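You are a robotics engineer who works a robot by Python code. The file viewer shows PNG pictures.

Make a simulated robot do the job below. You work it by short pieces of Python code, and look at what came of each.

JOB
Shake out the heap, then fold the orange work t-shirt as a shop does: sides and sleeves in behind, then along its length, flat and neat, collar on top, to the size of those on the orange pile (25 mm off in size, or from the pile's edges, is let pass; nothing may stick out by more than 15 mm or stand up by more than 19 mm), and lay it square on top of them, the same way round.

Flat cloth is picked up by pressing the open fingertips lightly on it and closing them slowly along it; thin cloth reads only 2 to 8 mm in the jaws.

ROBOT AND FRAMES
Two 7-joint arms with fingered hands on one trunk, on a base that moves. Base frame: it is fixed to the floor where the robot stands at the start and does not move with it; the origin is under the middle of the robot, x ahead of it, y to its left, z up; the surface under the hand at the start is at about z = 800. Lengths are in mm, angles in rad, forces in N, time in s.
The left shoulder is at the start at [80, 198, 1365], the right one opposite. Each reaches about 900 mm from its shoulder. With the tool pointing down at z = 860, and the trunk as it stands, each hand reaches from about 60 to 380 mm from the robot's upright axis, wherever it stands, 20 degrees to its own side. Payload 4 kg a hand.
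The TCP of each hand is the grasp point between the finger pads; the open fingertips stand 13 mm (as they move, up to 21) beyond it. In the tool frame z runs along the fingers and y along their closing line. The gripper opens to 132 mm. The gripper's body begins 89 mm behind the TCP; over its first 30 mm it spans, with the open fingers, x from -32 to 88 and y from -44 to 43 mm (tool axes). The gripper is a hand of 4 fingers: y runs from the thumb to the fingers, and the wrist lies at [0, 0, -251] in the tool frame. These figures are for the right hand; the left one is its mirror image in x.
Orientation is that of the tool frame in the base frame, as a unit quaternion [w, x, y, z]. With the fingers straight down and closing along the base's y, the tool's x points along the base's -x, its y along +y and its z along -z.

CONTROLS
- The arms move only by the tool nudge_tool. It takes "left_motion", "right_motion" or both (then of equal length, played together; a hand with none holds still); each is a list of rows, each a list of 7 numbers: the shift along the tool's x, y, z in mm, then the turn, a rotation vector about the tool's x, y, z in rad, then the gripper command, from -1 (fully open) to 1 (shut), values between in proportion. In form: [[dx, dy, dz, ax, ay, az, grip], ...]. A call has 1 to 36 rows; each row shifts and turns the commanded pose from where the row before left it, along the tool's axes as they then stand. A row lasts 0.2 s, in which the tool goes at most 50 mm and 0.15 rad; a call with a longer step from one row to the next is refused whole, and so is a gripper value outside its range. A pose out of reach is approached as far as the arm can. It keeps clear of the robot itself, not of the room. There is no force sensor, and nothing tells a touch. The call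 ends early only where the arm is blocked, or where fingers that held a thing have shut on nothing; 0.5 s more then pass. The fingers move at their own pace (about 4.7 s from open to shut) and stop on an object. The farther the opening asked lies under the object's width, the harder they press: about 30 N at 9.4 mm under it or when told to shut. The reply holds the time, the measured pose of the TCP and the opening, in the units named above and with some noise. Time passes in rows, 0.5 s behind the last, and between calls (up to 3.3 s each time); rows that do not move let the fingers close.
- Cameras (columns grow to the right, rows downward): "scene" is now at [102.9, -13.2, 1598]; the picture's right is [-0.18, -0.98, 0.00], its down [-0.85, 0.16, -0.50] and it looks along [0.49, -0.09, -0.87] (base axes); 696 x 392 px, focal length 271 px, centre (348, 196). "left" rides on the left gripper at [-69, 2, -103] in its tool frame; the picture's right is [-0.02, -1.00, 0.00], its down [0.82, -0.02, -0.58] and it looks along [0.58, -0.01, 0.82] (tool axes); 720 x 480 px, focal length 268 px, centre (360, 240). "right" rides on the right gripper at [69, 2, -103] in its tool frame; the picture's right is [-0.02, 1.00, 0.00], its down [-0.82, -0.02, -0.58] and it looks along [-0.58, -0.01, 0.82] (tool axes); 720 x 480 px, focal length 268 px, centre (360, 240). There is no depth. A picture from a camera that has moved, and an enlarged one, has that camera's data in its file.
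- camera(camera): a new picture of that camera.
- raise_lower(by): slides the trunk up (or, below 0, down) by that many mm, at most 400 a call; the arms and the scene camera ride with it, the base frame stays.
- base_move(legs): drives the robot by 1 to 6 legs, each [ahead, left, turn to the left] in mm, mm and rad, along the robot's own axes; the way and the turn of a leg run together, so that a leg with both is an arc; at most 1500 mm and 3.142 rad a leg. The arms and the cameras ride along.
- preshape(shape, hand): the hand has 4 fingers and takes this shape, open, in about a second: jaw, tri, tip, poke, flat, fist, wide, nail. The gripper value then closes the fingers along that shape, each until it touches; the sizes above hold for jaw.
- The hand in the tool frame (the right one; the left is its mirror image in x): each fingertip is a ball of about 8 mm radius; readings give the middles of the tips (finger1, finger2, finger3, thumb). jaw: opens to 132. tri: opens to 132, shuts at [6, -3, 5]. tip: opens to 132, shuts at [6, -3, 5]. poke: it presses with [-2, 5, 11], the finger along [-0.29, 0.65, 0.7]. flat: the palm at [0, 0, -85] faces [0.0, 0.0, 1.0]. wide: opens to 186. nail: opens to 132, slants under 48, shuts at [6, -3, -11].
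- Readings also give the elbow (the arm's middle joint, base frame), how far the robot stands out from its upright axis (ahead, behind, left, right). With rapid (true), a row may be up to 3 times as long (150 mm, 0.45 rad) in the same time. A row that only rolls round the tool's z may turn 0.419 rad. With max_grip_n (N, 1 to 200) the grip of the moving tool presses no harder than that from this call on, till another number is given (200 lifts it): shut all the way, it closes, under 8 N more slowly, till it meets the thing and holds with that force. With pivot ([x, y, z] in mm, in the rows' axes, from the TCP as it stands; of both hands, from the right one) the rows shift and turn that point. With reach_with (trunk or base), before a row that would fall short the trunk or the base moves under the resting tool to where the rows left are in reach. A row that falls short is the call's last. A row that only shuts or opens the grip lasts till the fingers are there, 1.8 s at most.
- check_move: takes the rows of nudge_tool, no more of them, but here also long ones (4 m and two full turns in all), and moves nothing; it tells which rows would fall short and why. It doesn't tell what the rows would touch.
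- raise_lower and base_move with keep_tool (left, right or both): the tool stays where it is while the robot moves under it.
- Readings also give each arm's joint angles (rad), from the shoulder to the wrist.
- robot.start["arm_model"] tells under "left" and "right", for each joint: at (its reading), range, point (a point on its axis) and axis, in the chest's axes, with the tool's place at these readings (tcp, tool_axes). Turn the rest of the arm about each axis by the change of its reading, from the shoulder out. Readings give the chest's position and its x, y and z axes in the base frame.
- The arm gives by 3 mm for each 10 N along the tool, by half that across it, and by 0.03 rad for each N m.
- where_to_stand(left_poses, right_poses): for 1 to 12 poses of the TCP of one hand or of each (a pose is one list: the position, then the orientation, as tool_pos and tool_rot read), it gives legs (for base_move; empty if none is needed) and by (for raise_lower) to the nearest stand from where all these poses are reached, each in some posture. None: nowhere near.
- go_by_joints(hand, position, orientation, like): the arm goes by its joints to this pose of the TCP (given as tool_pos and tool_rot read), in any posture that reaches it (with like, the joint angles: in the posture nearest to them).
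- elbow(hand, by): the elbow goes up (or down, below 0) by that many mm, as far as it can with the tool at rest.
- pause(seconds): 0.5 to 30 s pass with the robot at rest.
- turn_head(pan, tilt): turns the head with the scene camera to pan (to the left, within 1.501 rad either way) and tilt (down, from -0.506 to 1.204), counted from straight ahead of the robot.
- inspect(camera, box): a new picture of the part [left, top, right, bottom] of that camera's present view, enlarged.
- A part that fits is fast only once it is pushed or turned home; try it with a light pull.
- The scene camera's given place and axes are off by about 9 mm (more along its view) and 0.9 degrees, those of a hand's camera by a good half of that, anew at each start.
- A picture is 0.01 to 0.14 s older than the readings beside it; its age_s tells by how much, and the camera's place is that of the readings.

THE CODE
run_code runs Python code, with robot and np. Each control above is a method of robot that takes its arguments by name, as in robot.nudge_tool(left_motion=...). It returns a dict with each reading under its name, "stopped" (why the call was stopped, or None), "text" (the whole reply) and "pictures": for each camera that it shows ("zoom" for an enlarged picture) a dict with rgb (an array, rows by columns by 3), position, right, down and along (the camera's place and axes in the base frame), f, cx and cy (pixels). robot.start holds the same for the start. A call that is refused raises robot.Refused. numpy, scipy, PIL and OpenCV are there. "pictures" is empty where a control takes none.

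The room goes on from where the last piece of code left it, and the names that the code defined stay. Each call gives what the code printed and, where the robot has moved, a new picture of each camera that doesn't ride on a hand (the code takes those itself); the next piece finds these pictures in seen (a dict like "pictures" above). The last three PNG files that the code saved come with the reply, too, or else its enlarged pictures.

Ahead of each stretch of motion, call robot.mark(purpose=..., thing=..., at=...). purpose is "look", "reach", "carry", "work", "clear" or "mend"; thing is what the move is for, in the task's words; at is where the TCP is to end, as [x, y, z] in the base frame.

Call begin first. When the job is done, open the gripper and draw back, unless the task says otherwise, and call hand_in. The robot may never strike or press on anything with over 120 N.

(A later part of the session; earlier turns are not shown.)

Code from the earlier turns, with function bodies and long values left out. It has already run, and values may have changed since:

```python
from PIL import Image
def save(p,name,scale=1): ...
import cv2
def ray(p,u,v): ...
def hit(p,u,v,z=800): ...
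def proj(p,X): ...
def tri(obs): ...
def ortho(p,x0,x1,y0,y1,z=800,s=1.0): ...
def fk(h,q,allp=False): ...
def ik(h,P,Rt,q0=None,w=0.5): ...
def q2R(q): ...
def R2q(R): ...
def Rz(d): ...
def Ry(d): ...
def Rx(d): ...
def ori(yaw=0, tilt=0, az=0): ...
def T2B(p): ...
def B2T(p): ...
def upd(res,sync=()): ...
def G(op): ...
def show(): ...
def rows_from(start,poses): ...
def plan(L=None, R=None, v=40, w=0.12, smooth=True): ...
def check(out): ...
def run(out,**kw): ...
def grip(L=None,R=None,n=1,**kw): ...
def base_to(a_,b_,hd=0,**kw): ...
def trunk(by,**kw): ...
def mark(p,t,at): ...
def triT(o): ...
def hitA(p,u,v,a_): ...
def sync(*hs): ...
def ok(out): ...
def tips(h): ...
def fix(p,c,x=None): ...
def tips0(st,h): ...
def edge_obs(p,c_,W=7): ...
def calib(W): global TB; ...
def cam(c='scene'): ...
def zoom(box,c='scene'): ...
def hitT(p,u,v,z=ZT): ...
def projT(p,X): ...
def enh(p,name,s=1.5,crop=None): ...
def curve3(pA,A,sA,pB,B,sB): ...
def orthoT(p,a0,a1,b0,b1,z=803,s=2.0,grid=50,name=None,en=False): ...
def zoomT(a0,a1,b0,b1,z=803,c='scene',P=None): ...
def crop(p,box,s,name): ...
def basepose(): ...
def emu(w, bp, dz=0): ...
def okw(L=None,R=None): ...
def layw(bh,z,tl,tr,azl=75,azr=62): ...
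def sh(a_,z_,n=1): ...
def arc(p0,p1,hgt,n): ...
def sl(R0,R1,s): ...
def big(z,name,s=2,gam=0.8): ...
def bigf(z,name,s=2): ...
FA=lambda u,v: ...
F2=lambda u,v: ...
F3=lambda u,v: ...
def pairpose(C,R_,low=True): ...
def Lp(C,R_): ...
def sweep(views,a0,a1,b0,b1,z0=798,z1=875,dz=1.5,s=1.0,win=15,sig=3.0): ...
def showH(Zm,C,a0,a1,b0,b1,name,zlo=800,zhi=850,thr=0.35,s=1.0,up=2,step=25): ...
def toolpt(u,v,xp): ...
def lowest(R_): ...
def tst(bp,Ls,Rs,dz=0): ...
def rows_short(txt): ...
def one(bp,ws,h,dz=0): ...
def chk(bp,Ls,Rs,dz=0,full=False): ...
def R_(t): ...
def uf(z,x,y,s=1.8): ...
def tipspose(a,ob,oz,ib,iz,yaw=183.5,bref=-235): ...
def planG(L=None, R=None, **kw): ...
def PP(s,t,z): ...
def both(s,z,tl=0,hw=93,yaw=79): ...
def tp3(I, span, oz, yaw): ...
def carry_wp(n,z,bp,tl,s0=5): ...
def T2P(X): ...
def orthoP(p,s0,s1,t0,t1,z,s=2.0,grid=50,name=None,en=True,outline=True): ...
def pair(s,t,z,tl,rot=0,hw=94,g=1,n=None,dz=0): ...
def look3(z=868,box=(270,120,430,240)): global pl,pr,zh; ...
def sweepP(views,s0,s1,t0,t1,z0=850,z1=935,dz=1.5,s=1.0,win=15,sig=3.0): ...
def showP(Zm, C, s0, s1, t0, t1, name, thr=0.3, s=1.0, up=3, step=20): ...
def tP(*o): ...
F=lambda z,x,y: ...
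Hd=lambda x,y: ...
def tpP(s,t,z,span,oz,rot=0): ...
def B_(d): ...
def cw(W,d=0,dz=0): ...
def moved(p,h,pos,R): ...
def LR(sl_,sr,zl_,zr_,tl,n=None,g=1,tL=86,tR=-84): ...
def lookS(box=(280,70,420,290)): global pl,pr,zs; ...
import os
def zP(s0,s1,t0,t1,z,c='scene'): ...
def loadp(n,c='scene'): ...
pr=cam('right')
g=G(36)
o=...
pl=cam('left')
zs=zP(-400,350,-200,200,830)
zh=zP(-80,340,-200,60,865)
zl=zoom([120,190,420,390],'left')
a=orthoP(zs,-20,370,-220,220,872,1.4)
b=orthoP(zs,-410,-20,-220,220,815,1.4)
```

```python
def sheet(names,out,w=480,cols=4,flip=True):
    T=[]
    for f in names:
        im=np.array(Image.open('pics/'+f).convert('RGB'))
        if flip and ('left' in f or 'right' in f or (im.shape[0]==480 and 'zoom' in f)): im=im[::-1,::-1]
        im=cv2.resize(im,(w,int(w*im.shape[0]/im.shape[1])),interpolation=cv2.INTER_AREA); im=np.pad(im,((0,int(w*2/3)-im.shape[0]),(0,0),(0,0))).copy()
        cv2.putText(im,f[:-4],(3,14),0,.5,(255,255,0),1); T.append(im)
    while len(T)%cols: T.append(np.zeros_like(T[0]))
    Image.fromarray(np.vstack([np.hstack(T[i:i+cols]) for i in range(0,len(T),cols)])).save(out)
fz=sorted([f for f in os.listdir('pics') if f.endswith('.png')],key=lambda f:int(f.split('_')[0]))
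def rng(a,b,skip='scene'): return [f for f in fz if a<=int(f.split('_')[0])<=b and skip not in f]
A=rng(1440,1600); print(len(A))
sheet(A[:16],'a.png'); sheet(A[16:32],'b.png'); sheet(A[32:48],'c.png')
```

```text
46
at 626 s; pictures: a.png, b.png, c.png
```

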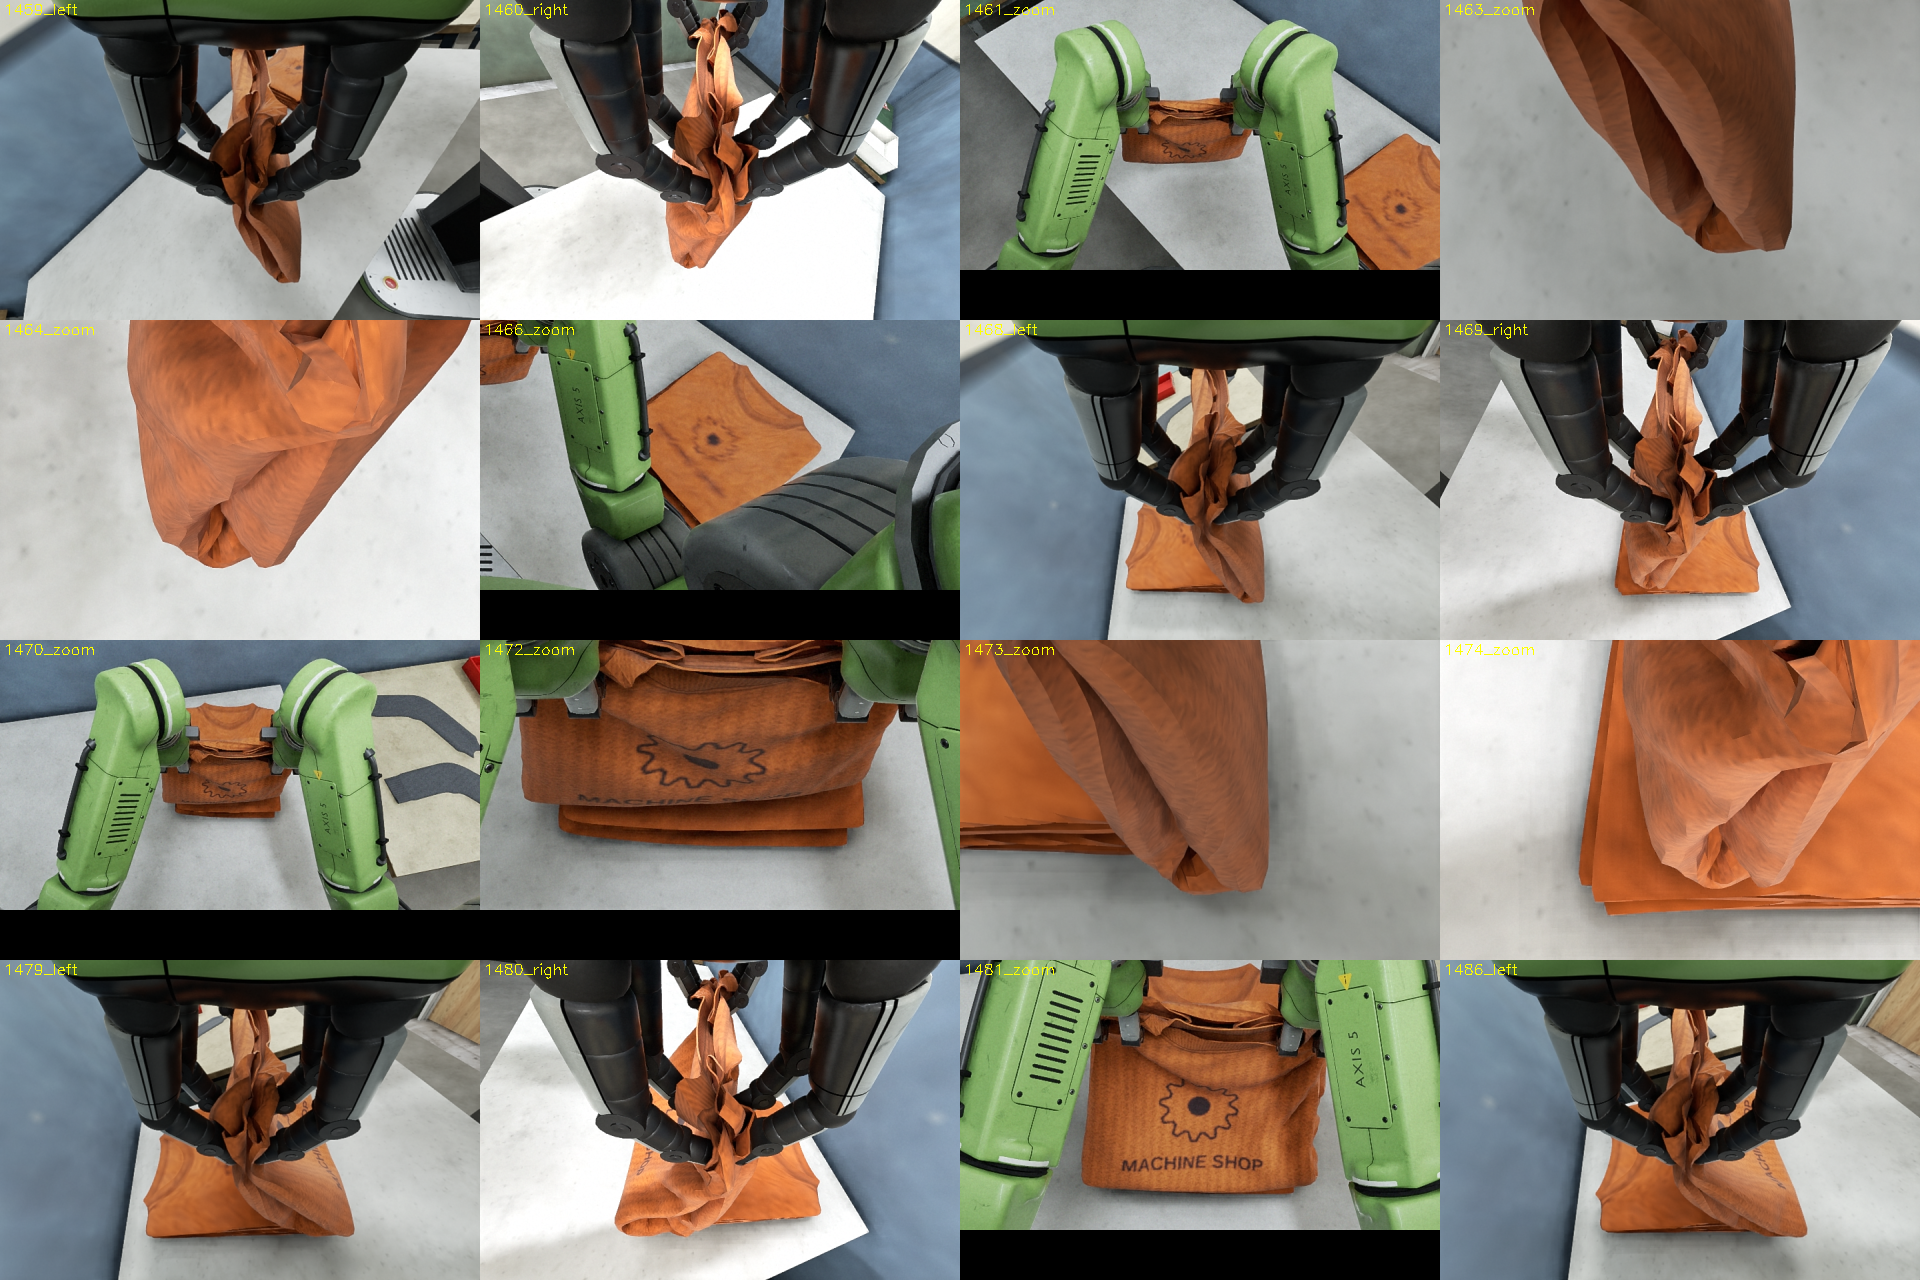

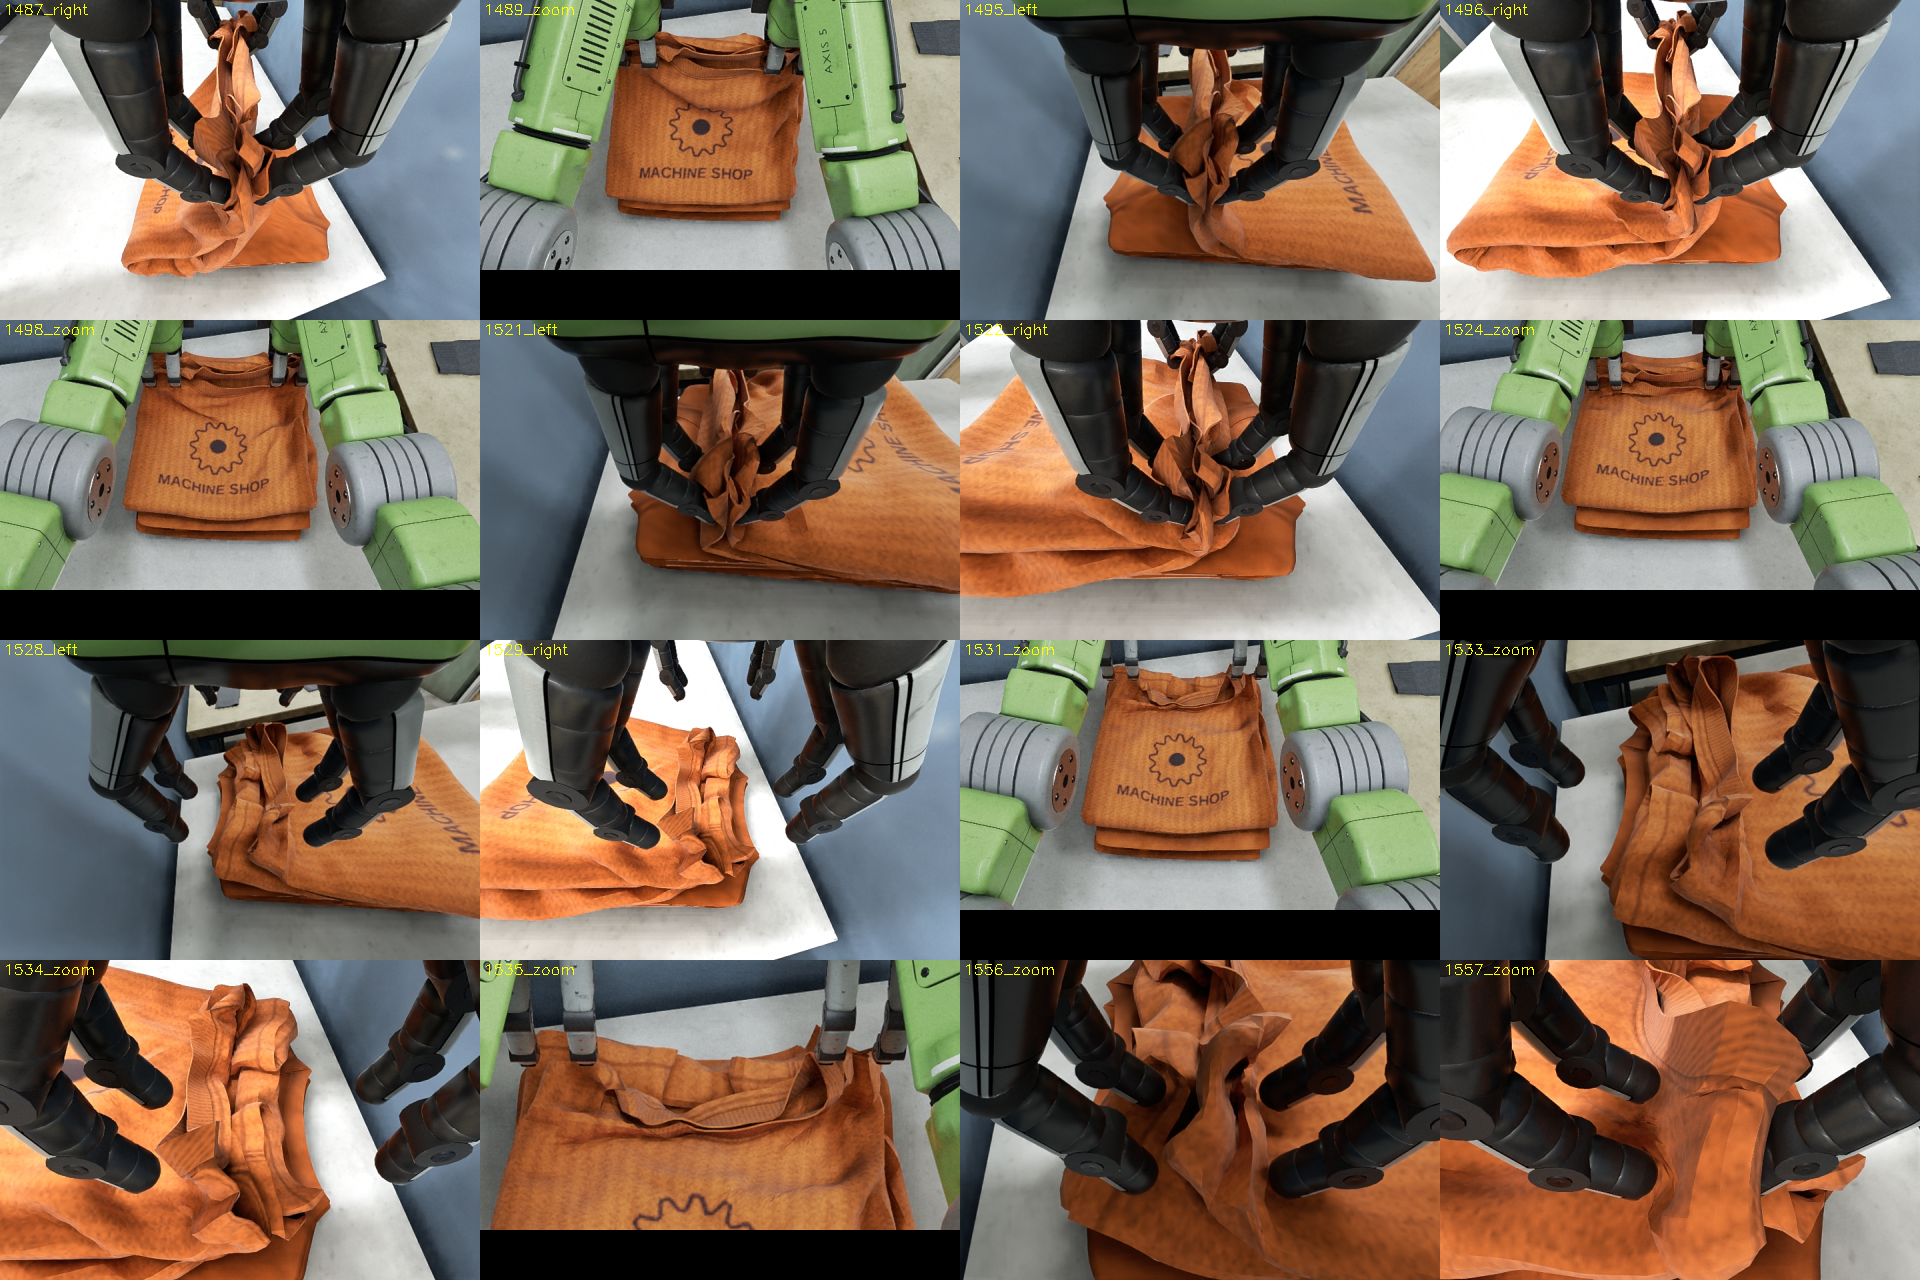

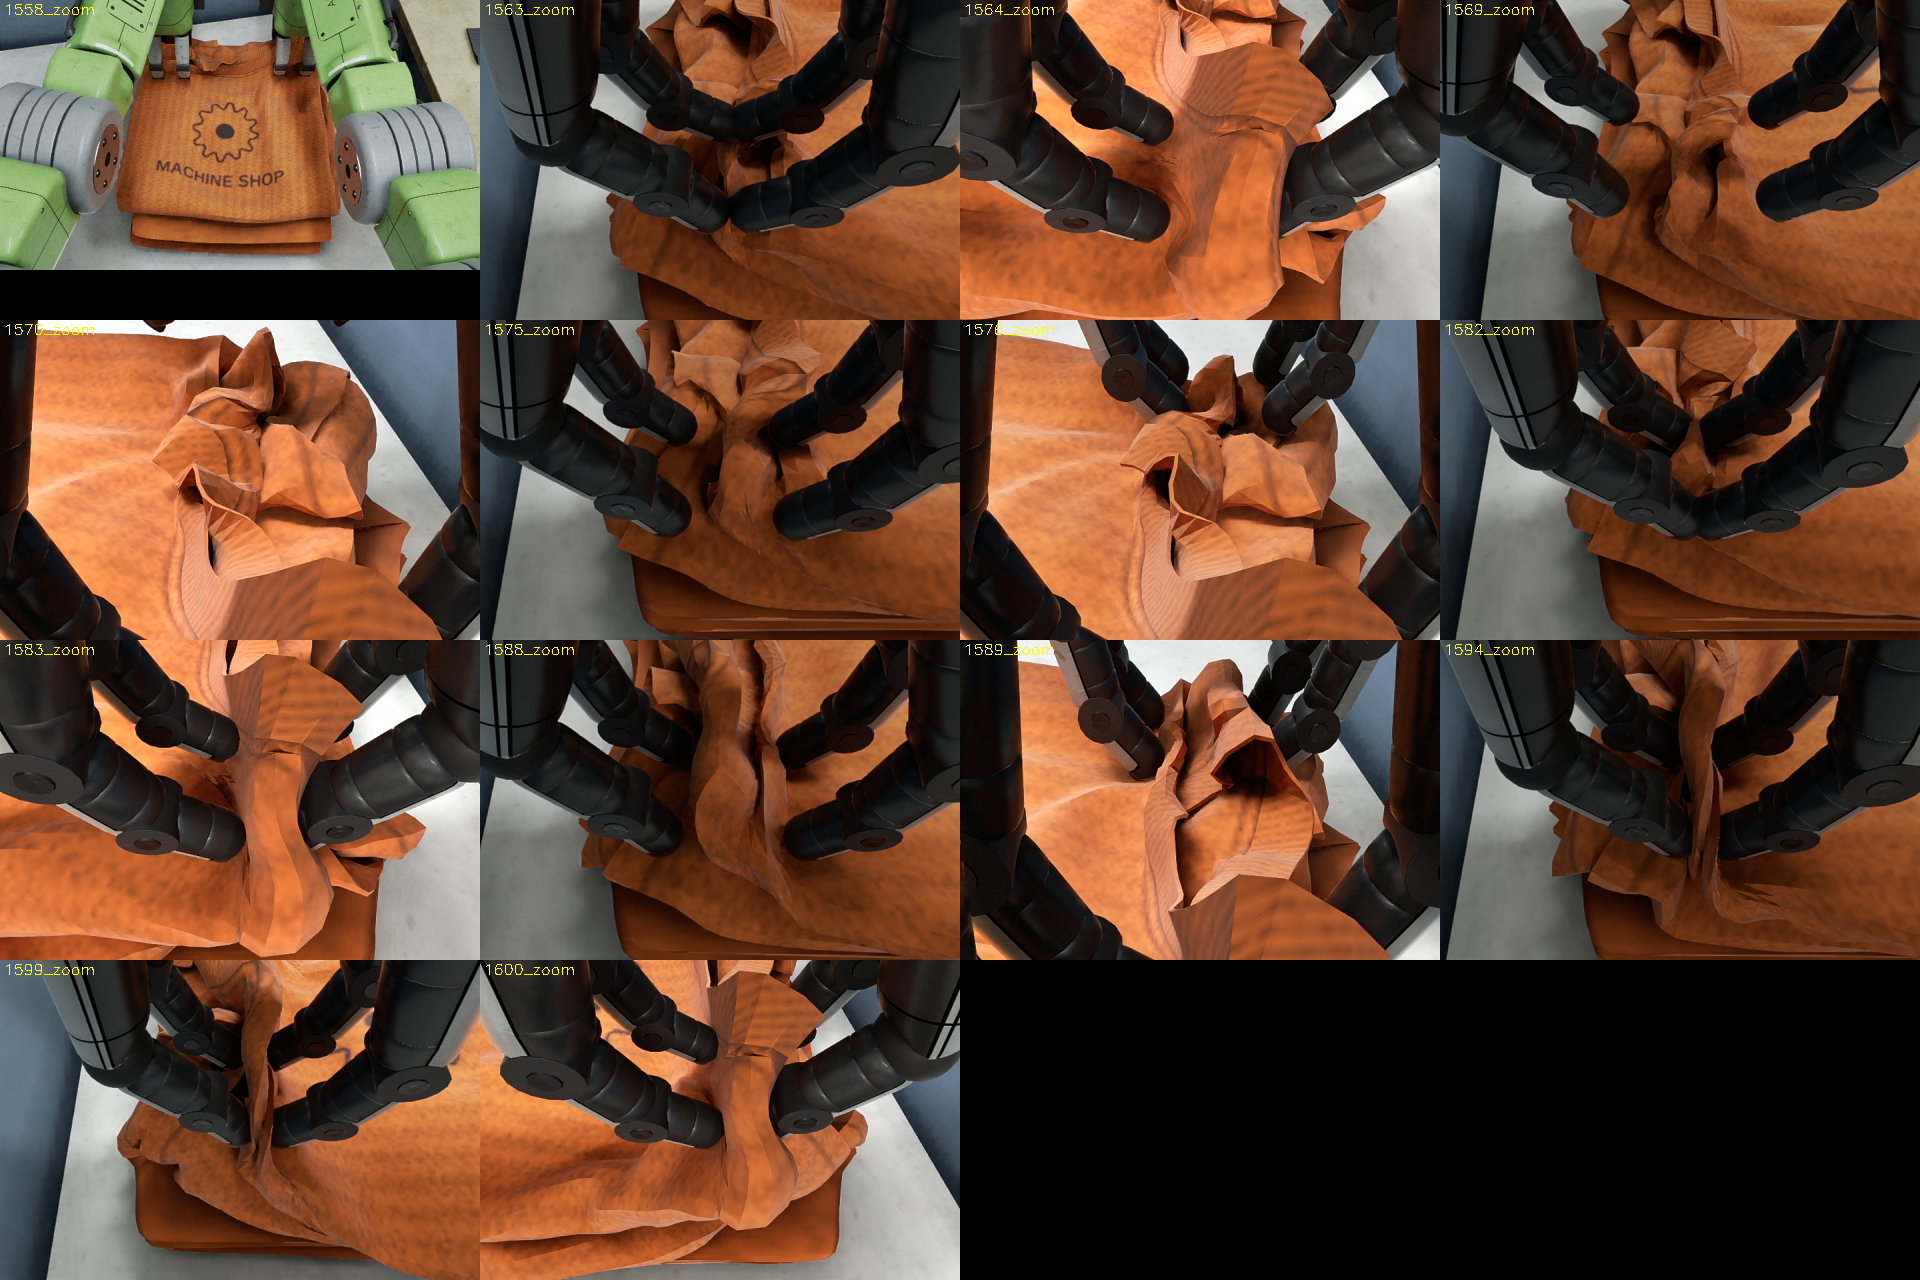

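```python
A=[f for f in rng(284,480,'xx') if ('zoom' in f) or f in('291_scene.png','306_scene.png','313_scene.png','432_scene.png','447_scene.png','460_scene.png')]; print(len(A),A)
sheet(A[:16],'a.png'); sheet(A[16:32],'b.png')
```

```text
29 ['291_scene.png', '306_scene.png', '313_scene.png', '317_zoom.png', '322_zoom.png', '328_zoom.png', '337_zoom.png', '345_zoom.png', '346_zoom.png', '353_zoom.png', '370_zoom.png', '385_zoom.png', '396_zoom.png', '404_zoom.png', '409_zoom.png', '410_zoom.png', '431_zoom.png', '432_scene.png', '446_zoom.png', '447_scene.png', '451_zoom.png', '456_zoom.png', '460_scene.png', '461_zoom.png', '465_zoom.png', '466_zoom.png', '468_zoom.png', '473_zoom.png', '479_zoom.png']
at 626 s; pictures: a.png, b.png
```

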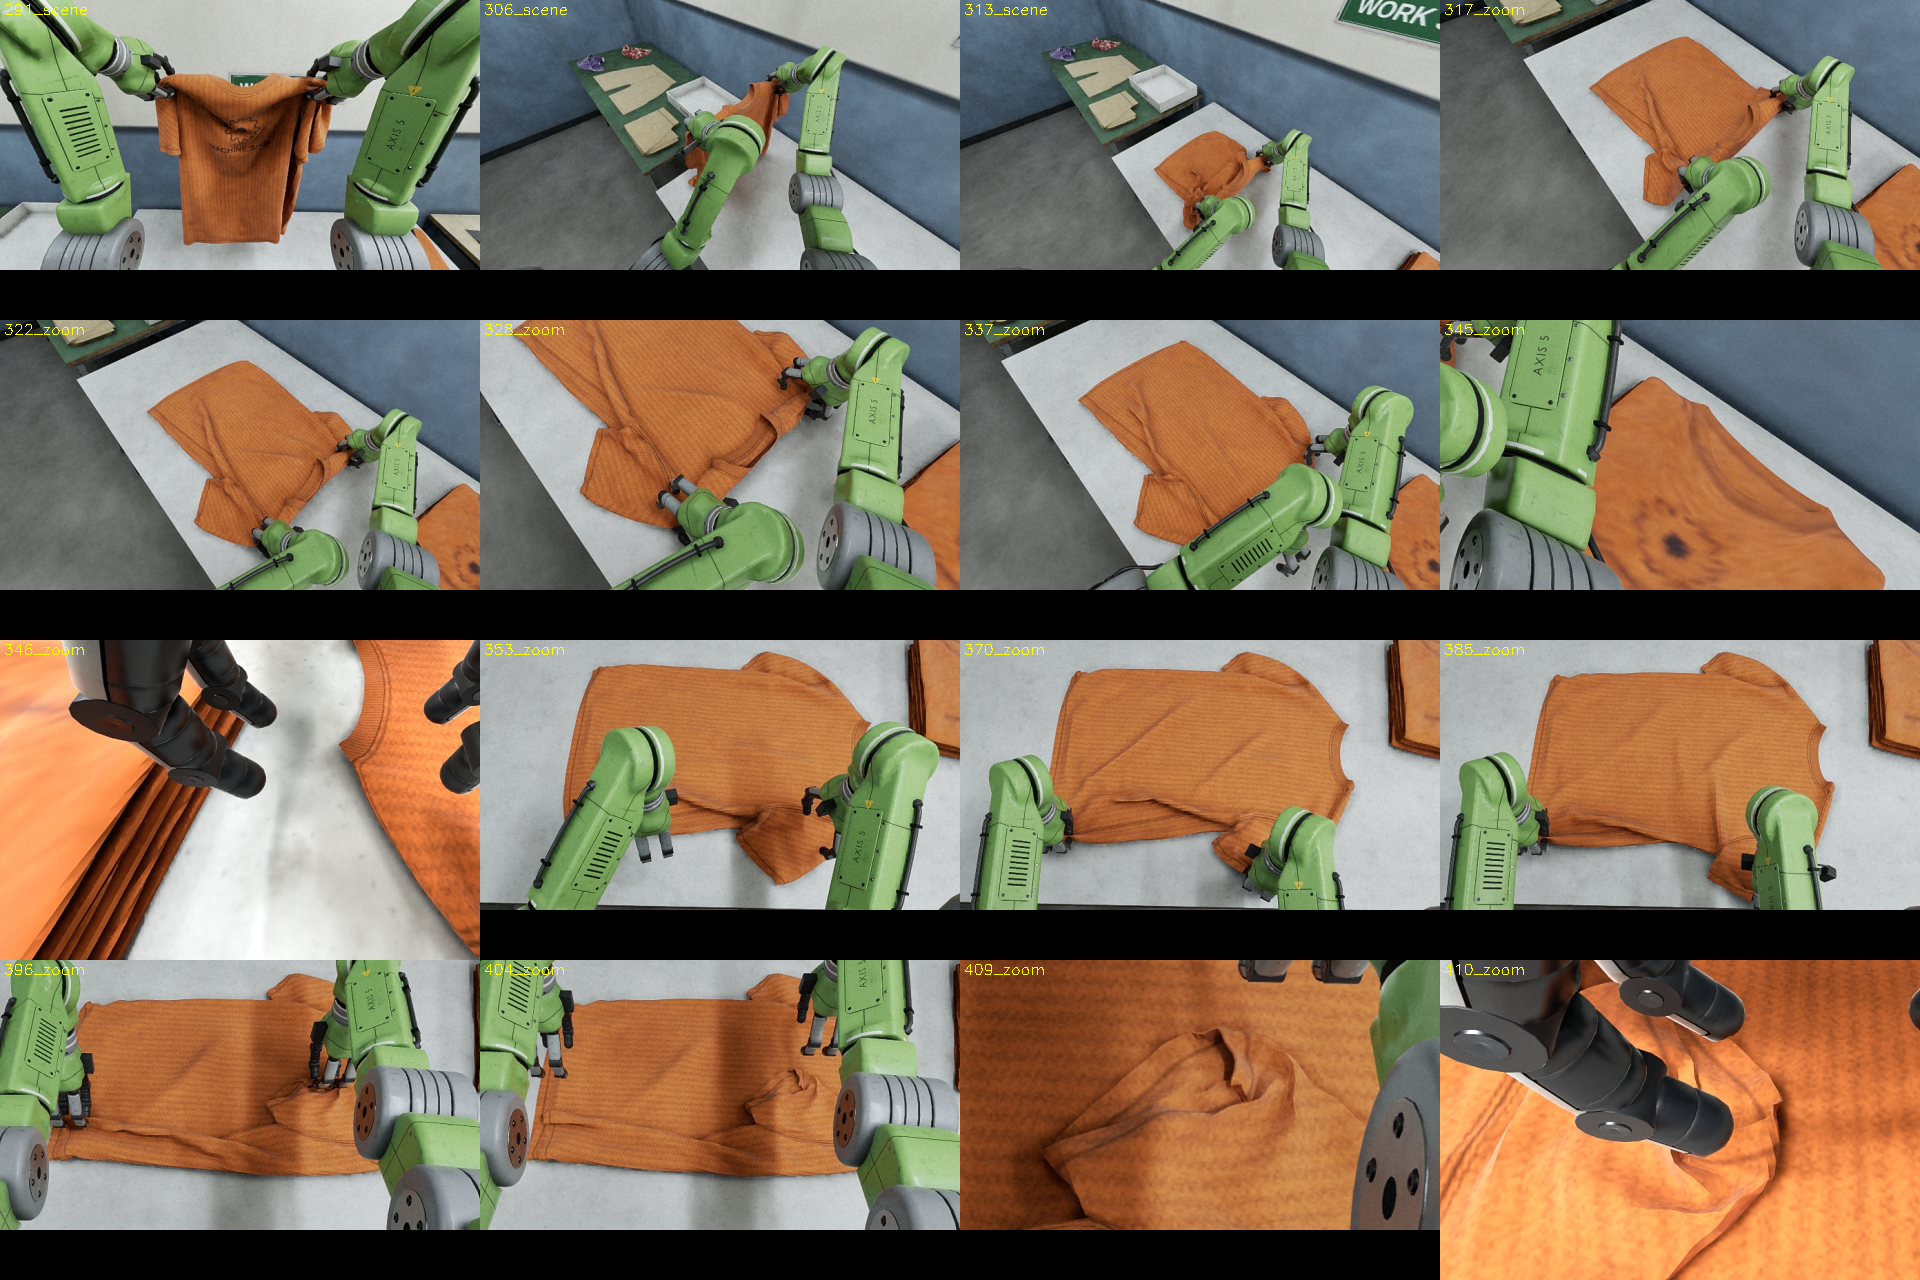

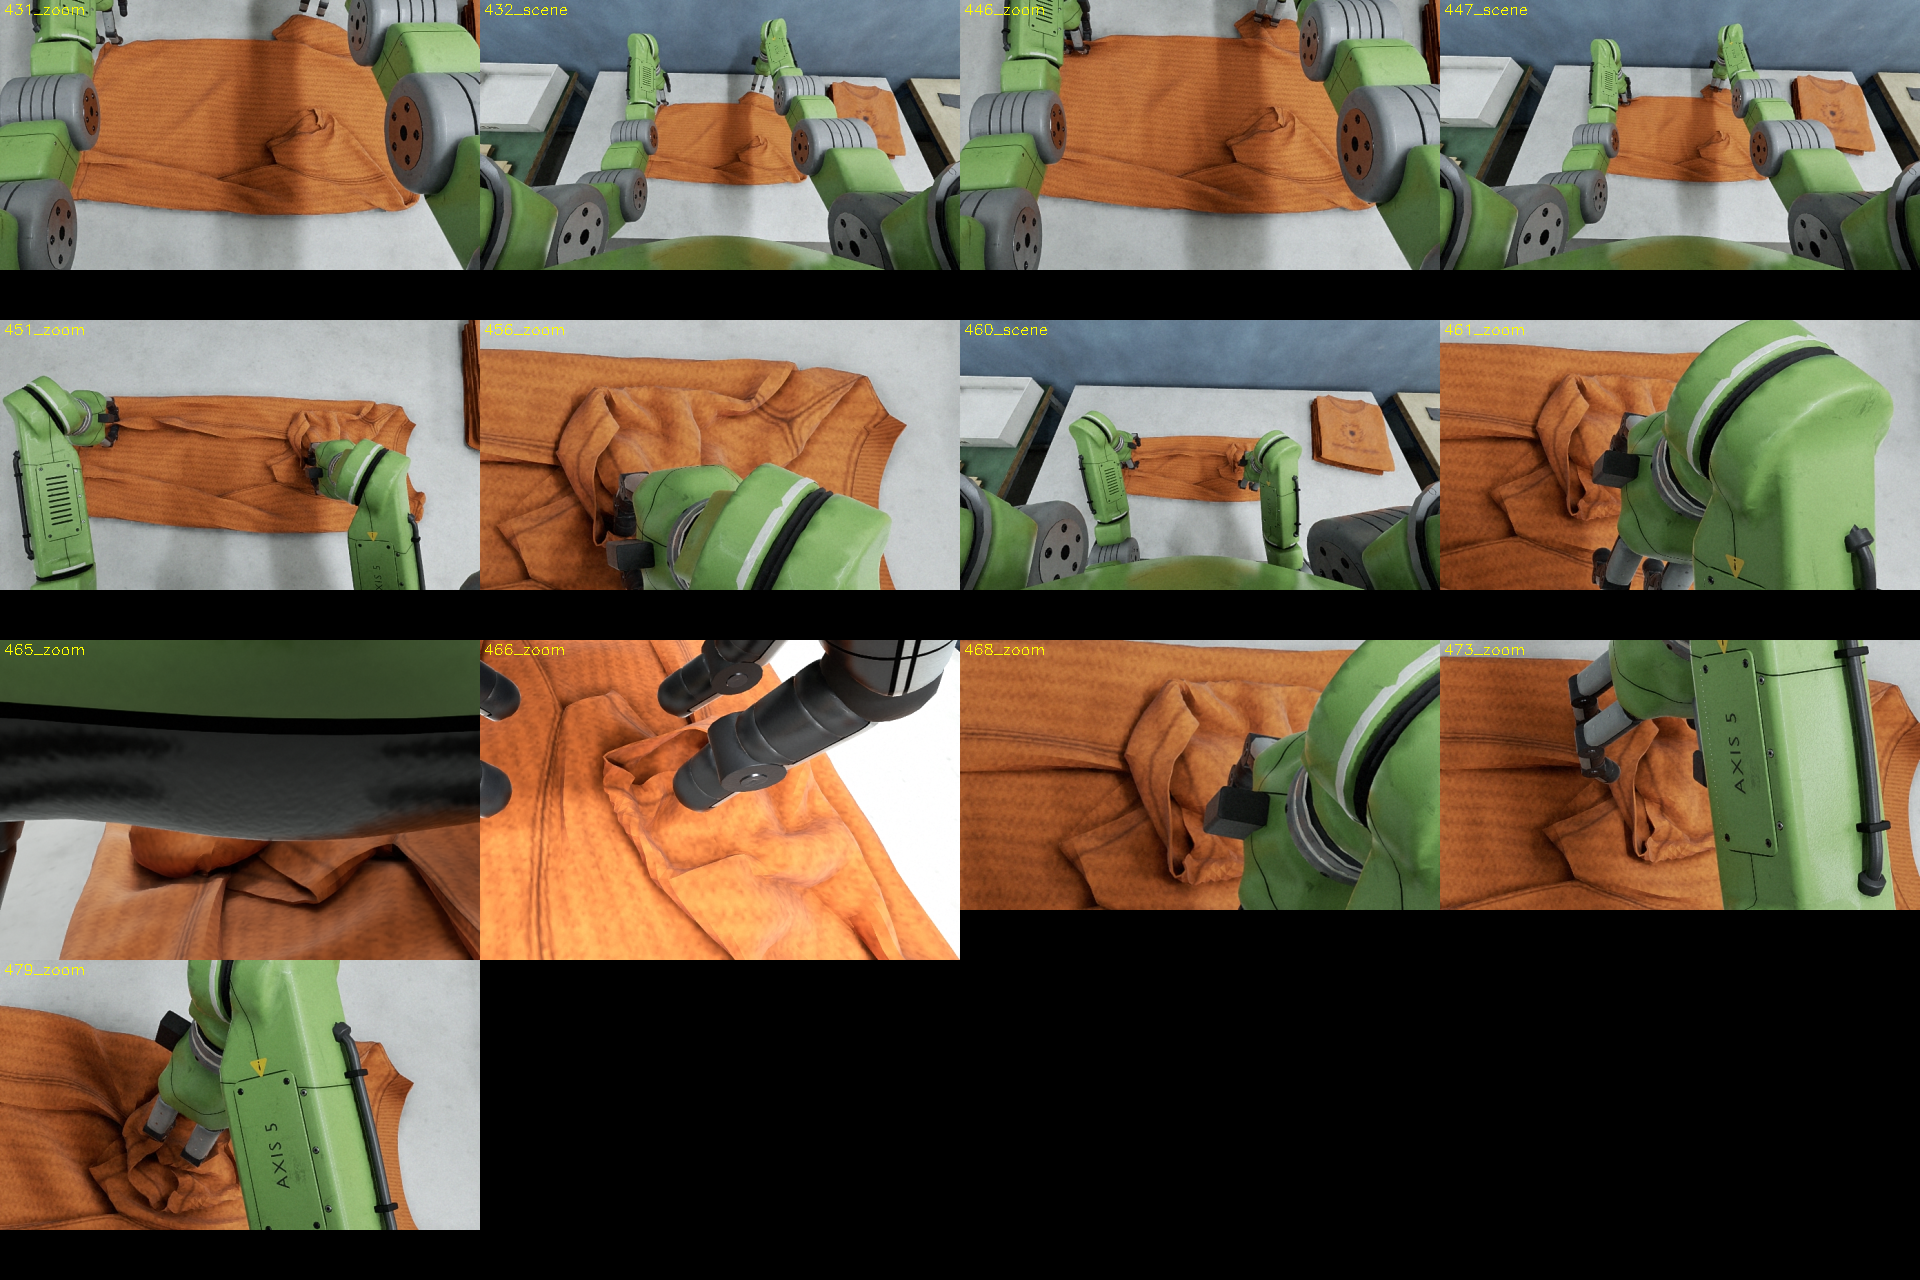

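```python
pl=cam('left')
zl=zoom([290,0,470,130],'left'); bigf(zl,'l.png',1.8)
Image.fromarray(np.hstack([orthoP(pl,100,340,-160,170,880,3.0)])).save('o.png')
zr=zP(100,320,-190,-40,865); big(zr,'z.png',1.8)
```

```text
at 626 s; pictures: l.png, o.png, z.png
```

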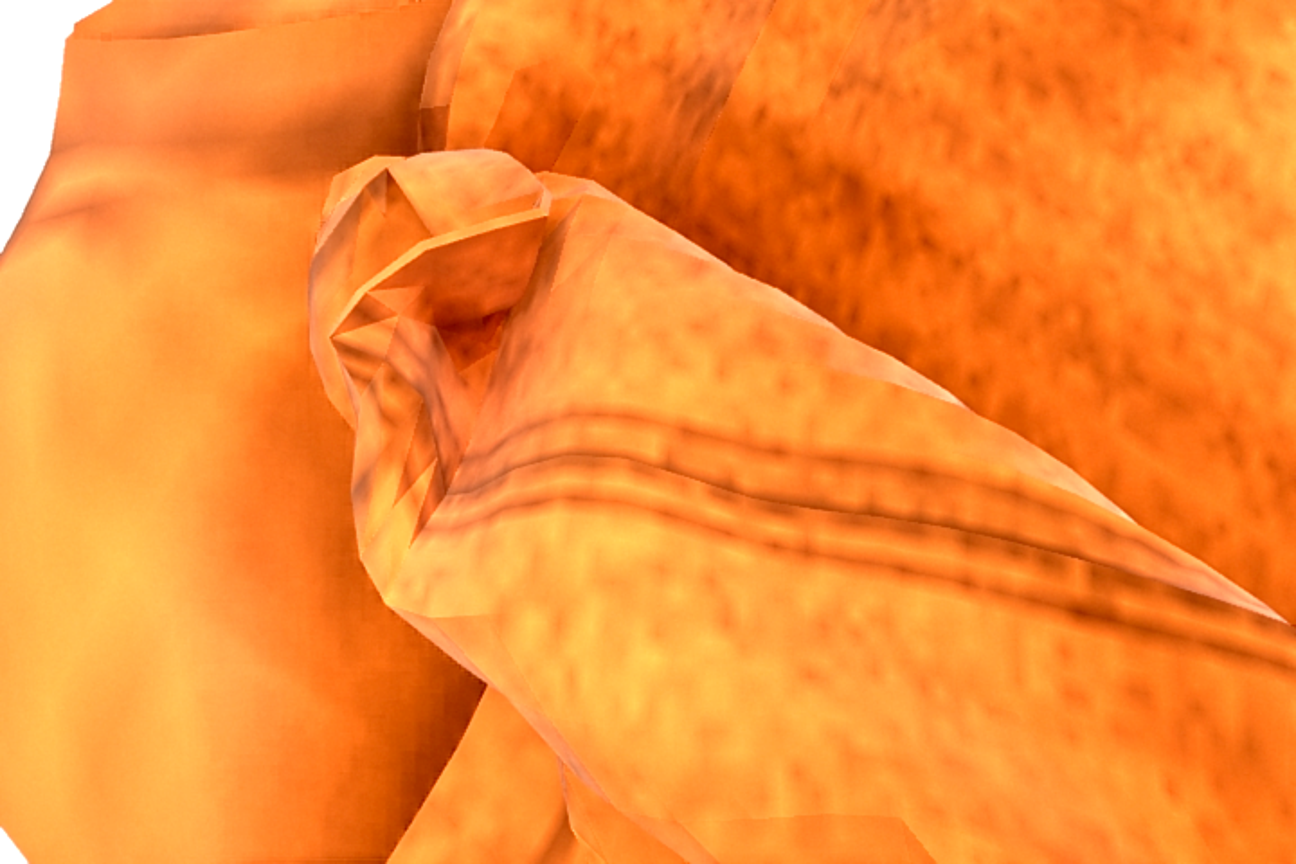

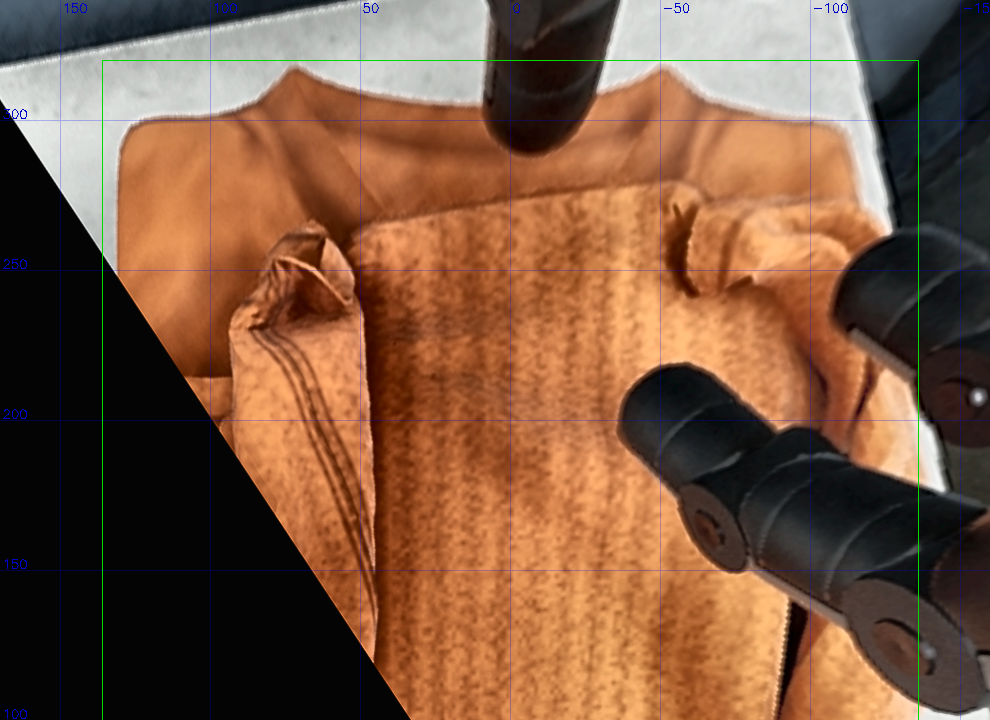

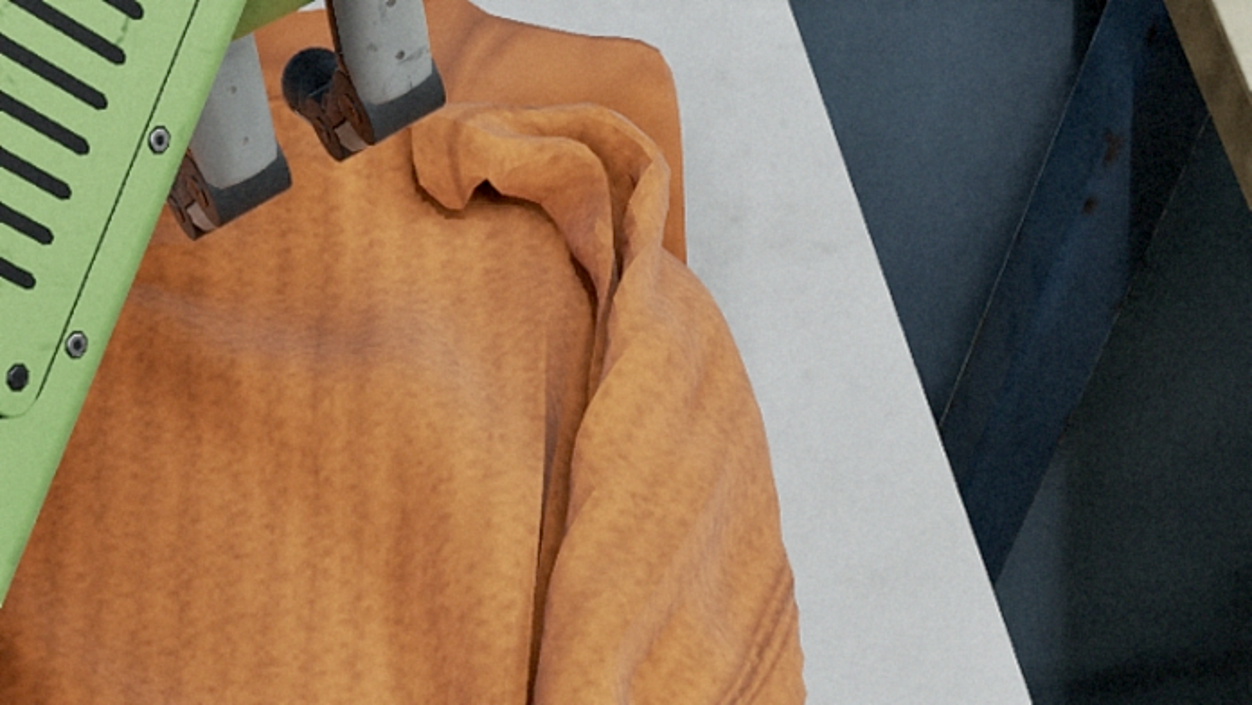

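```python
pl0=pl; zl0=zl
bpn=basepose()
for yaw in (169,150,130,100): print(yaw,okw(L=[(PP(225,72,960),ori(yaw,10,-11)),(PP(238,72,900),ori(yaw,5,-11))]))
```

```text
169 (True, '')
150 (True, '')
130 (True, '')
100 (True, '')
at 626 s; pictures: scene
```

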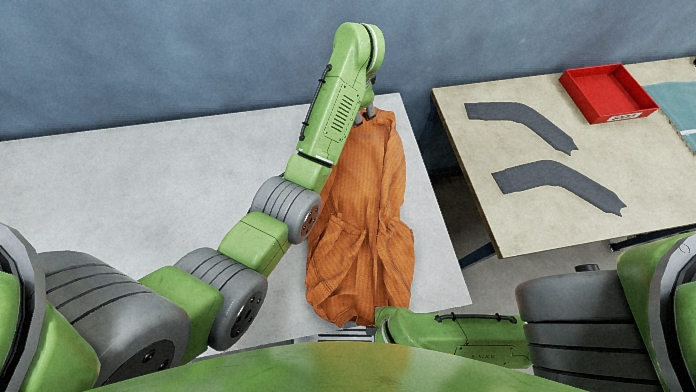

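```python
for h in ('left','right'):
    print(h,[ (j['range']) for j in robot.start['arm_model'][h]['joints']] if 'joints' in robot.start['arm_model'][h] else robot.start['arm_model'][h])
c=basepose()
def rel(x,y,z): return np.r_[(Rz(c[2])@np.array([x,y,0]))[:2]+c[:2],z]
for y0 in (200,0):
    Ls=[(rel(380,y0,900),ori(c[2]+a)) for a in range(120,331,30)]
    print('up',y0,chk(c,Ls,None))
    Ls=[(rel(380,y0,900),ori(c[2]+a)) for a in range(90,-181,-30)]
    print('down',y0,chk(c,Ls,None))
```

```text
left {'at': [-0.18518, -0.96464, 1.6078, 1.35595, 2.02423, 2.66477, -2.50245], 'range': [[-1.8675, 1.8675], [-1.15192, 2.16421], [-0.45379, 1.65806], [0.03491, 2.56563], [-2.86234, 2.86234], [-2.86234, 2.86234], [-3.00197, 3.00197]], 'point': [[79.0, 197.6, 100.2], [79.0, 197.6, 0.2], [-56.6, 223.0, -95.6], [70.9, 199.2, -208.3], [172.9, 180.1, -200.4], [358.3, 145.3, -114.1], [358.3, 145.2, -184.1]], 'axis': [[-0.0007, 0.0001, 1.0], [-0.1842, -0.9829, -0.0001], [-0.1842, -0.9829, -0.0001], [-0.1842, -0.9829, -0.0001], [-0.8938, 0.1675, -0.416], [-0.6955, 0.5162, 0.4999], [0.0002, 0.0009, 1.0]], 'slides': [False, False, False, False, False, False, False], 'tcp': [358.3, 145.1, -365.5], 'tool_axes': [[-1.0, -0.0011, 0.0002], [-0.0011, 1.0, -0.0008], [-0.0002, -0.0009, -1.0]]}
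right {'at': [-0.01361, -1.07634, 1.61775, 1.51844, 1.84691, 2.86129, 0.29042], 'range': [[-1.8675, 1.8675], [-1.15192, 2.16421], [-0.45379, 1.65806], [0.03491, 2.56563], [-2.86234, 2.86234], [-2.86234, 2.86234], [-3.00197, 3.00197]], 'point': [[79.0, -197.4, 100.3], [79.0, -197.4, 0.2], [-68.7, -199.4, -79.6], [48.8, -197.9, -204.9], [151.9, -196.5, -190.7], [335.0, -194.0, -93.2], [335.0, -193.9, -163.2]], 'axis': [[0.0007, -0.0001, -1.0], [0.0136, -0.9999, 0.0001], [0.0136, -0.9999, 0.0001], [0.0136, -0.9999, 0.0001], [0.8824, 0.012, 0.4703], [0.83, 0.2473, -0.5], [-0.0001, 0.001, -1.0]], 'slides': [False, False, False, False, False, False, False], 'tcp': [334.9, -193.7, -344.5], 'tool_axes': [[-1.0, 0.0014, 0.0001], [0.0014, 1.0, 0.001], [-0.0001, 0.001, -1.0]]}
up 200 ok
down 200 L[6, 7, 8, 9, 10|joint 3, 7|2,0.40] 
up 0 L[8|joint 6, 7|1,0.45] 
down 0 L[7, 8, 9, 10|joint 3, 7|1,0.31]
at 626 s; pictures: scene
```

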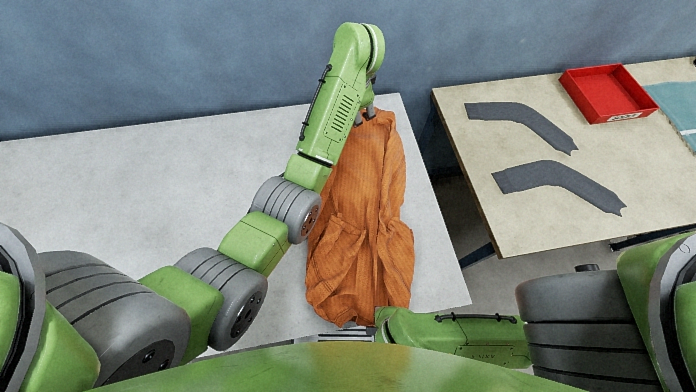

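```python
g=G(40)
o=plan(L=[(PP(228,72,950),ori(172,5,-11),g,9)]); print(ok(o))
mark('mend','orange work t-shirt: left hem corner',PP(228,72,950))
run(o); show()
pl=cam('left'); bigf(pl,'l.png',1.8)
zl=zoom([270,90,450,230],'left'); bigf(zl,'zl.png',1.8)
zr=zP(-60,340,-200,170,865); big(zr,'z.png',1.8)
```

```text
(True, '')
t 628.6 stopped None base T [ 186.35 -457.6 ] hdg -11.0 chest z 1332.0
left T [ 849.   -527.38  950.3 ] cmd [ 849.05 -528.33  950.  ] z [ 0.08 -0.02 -1.  ] y [-0.14 -0.99  0.  ] open 38.8 q [-0.244, 0.724, 0.319, 0.806, 2.344, 2.203, 1.079] elb [ 550.92 -394.76 1153.  ]
right T [ 268.53 -573.63  824.1 ] cmd [ 269.57 -574.61  824.  ] z [ 0.08 -0.02 -1.  ] y [-0.98  0.19 -0.08] open 0.0 q [-1.578, -0.881, 0.22, 2.363, 2.332, 2.112, 0.846] elb [ 191.95 -869.52 1071.1 ]
at 629 s; pictures: scene, l.png, zl.png, z.png
```

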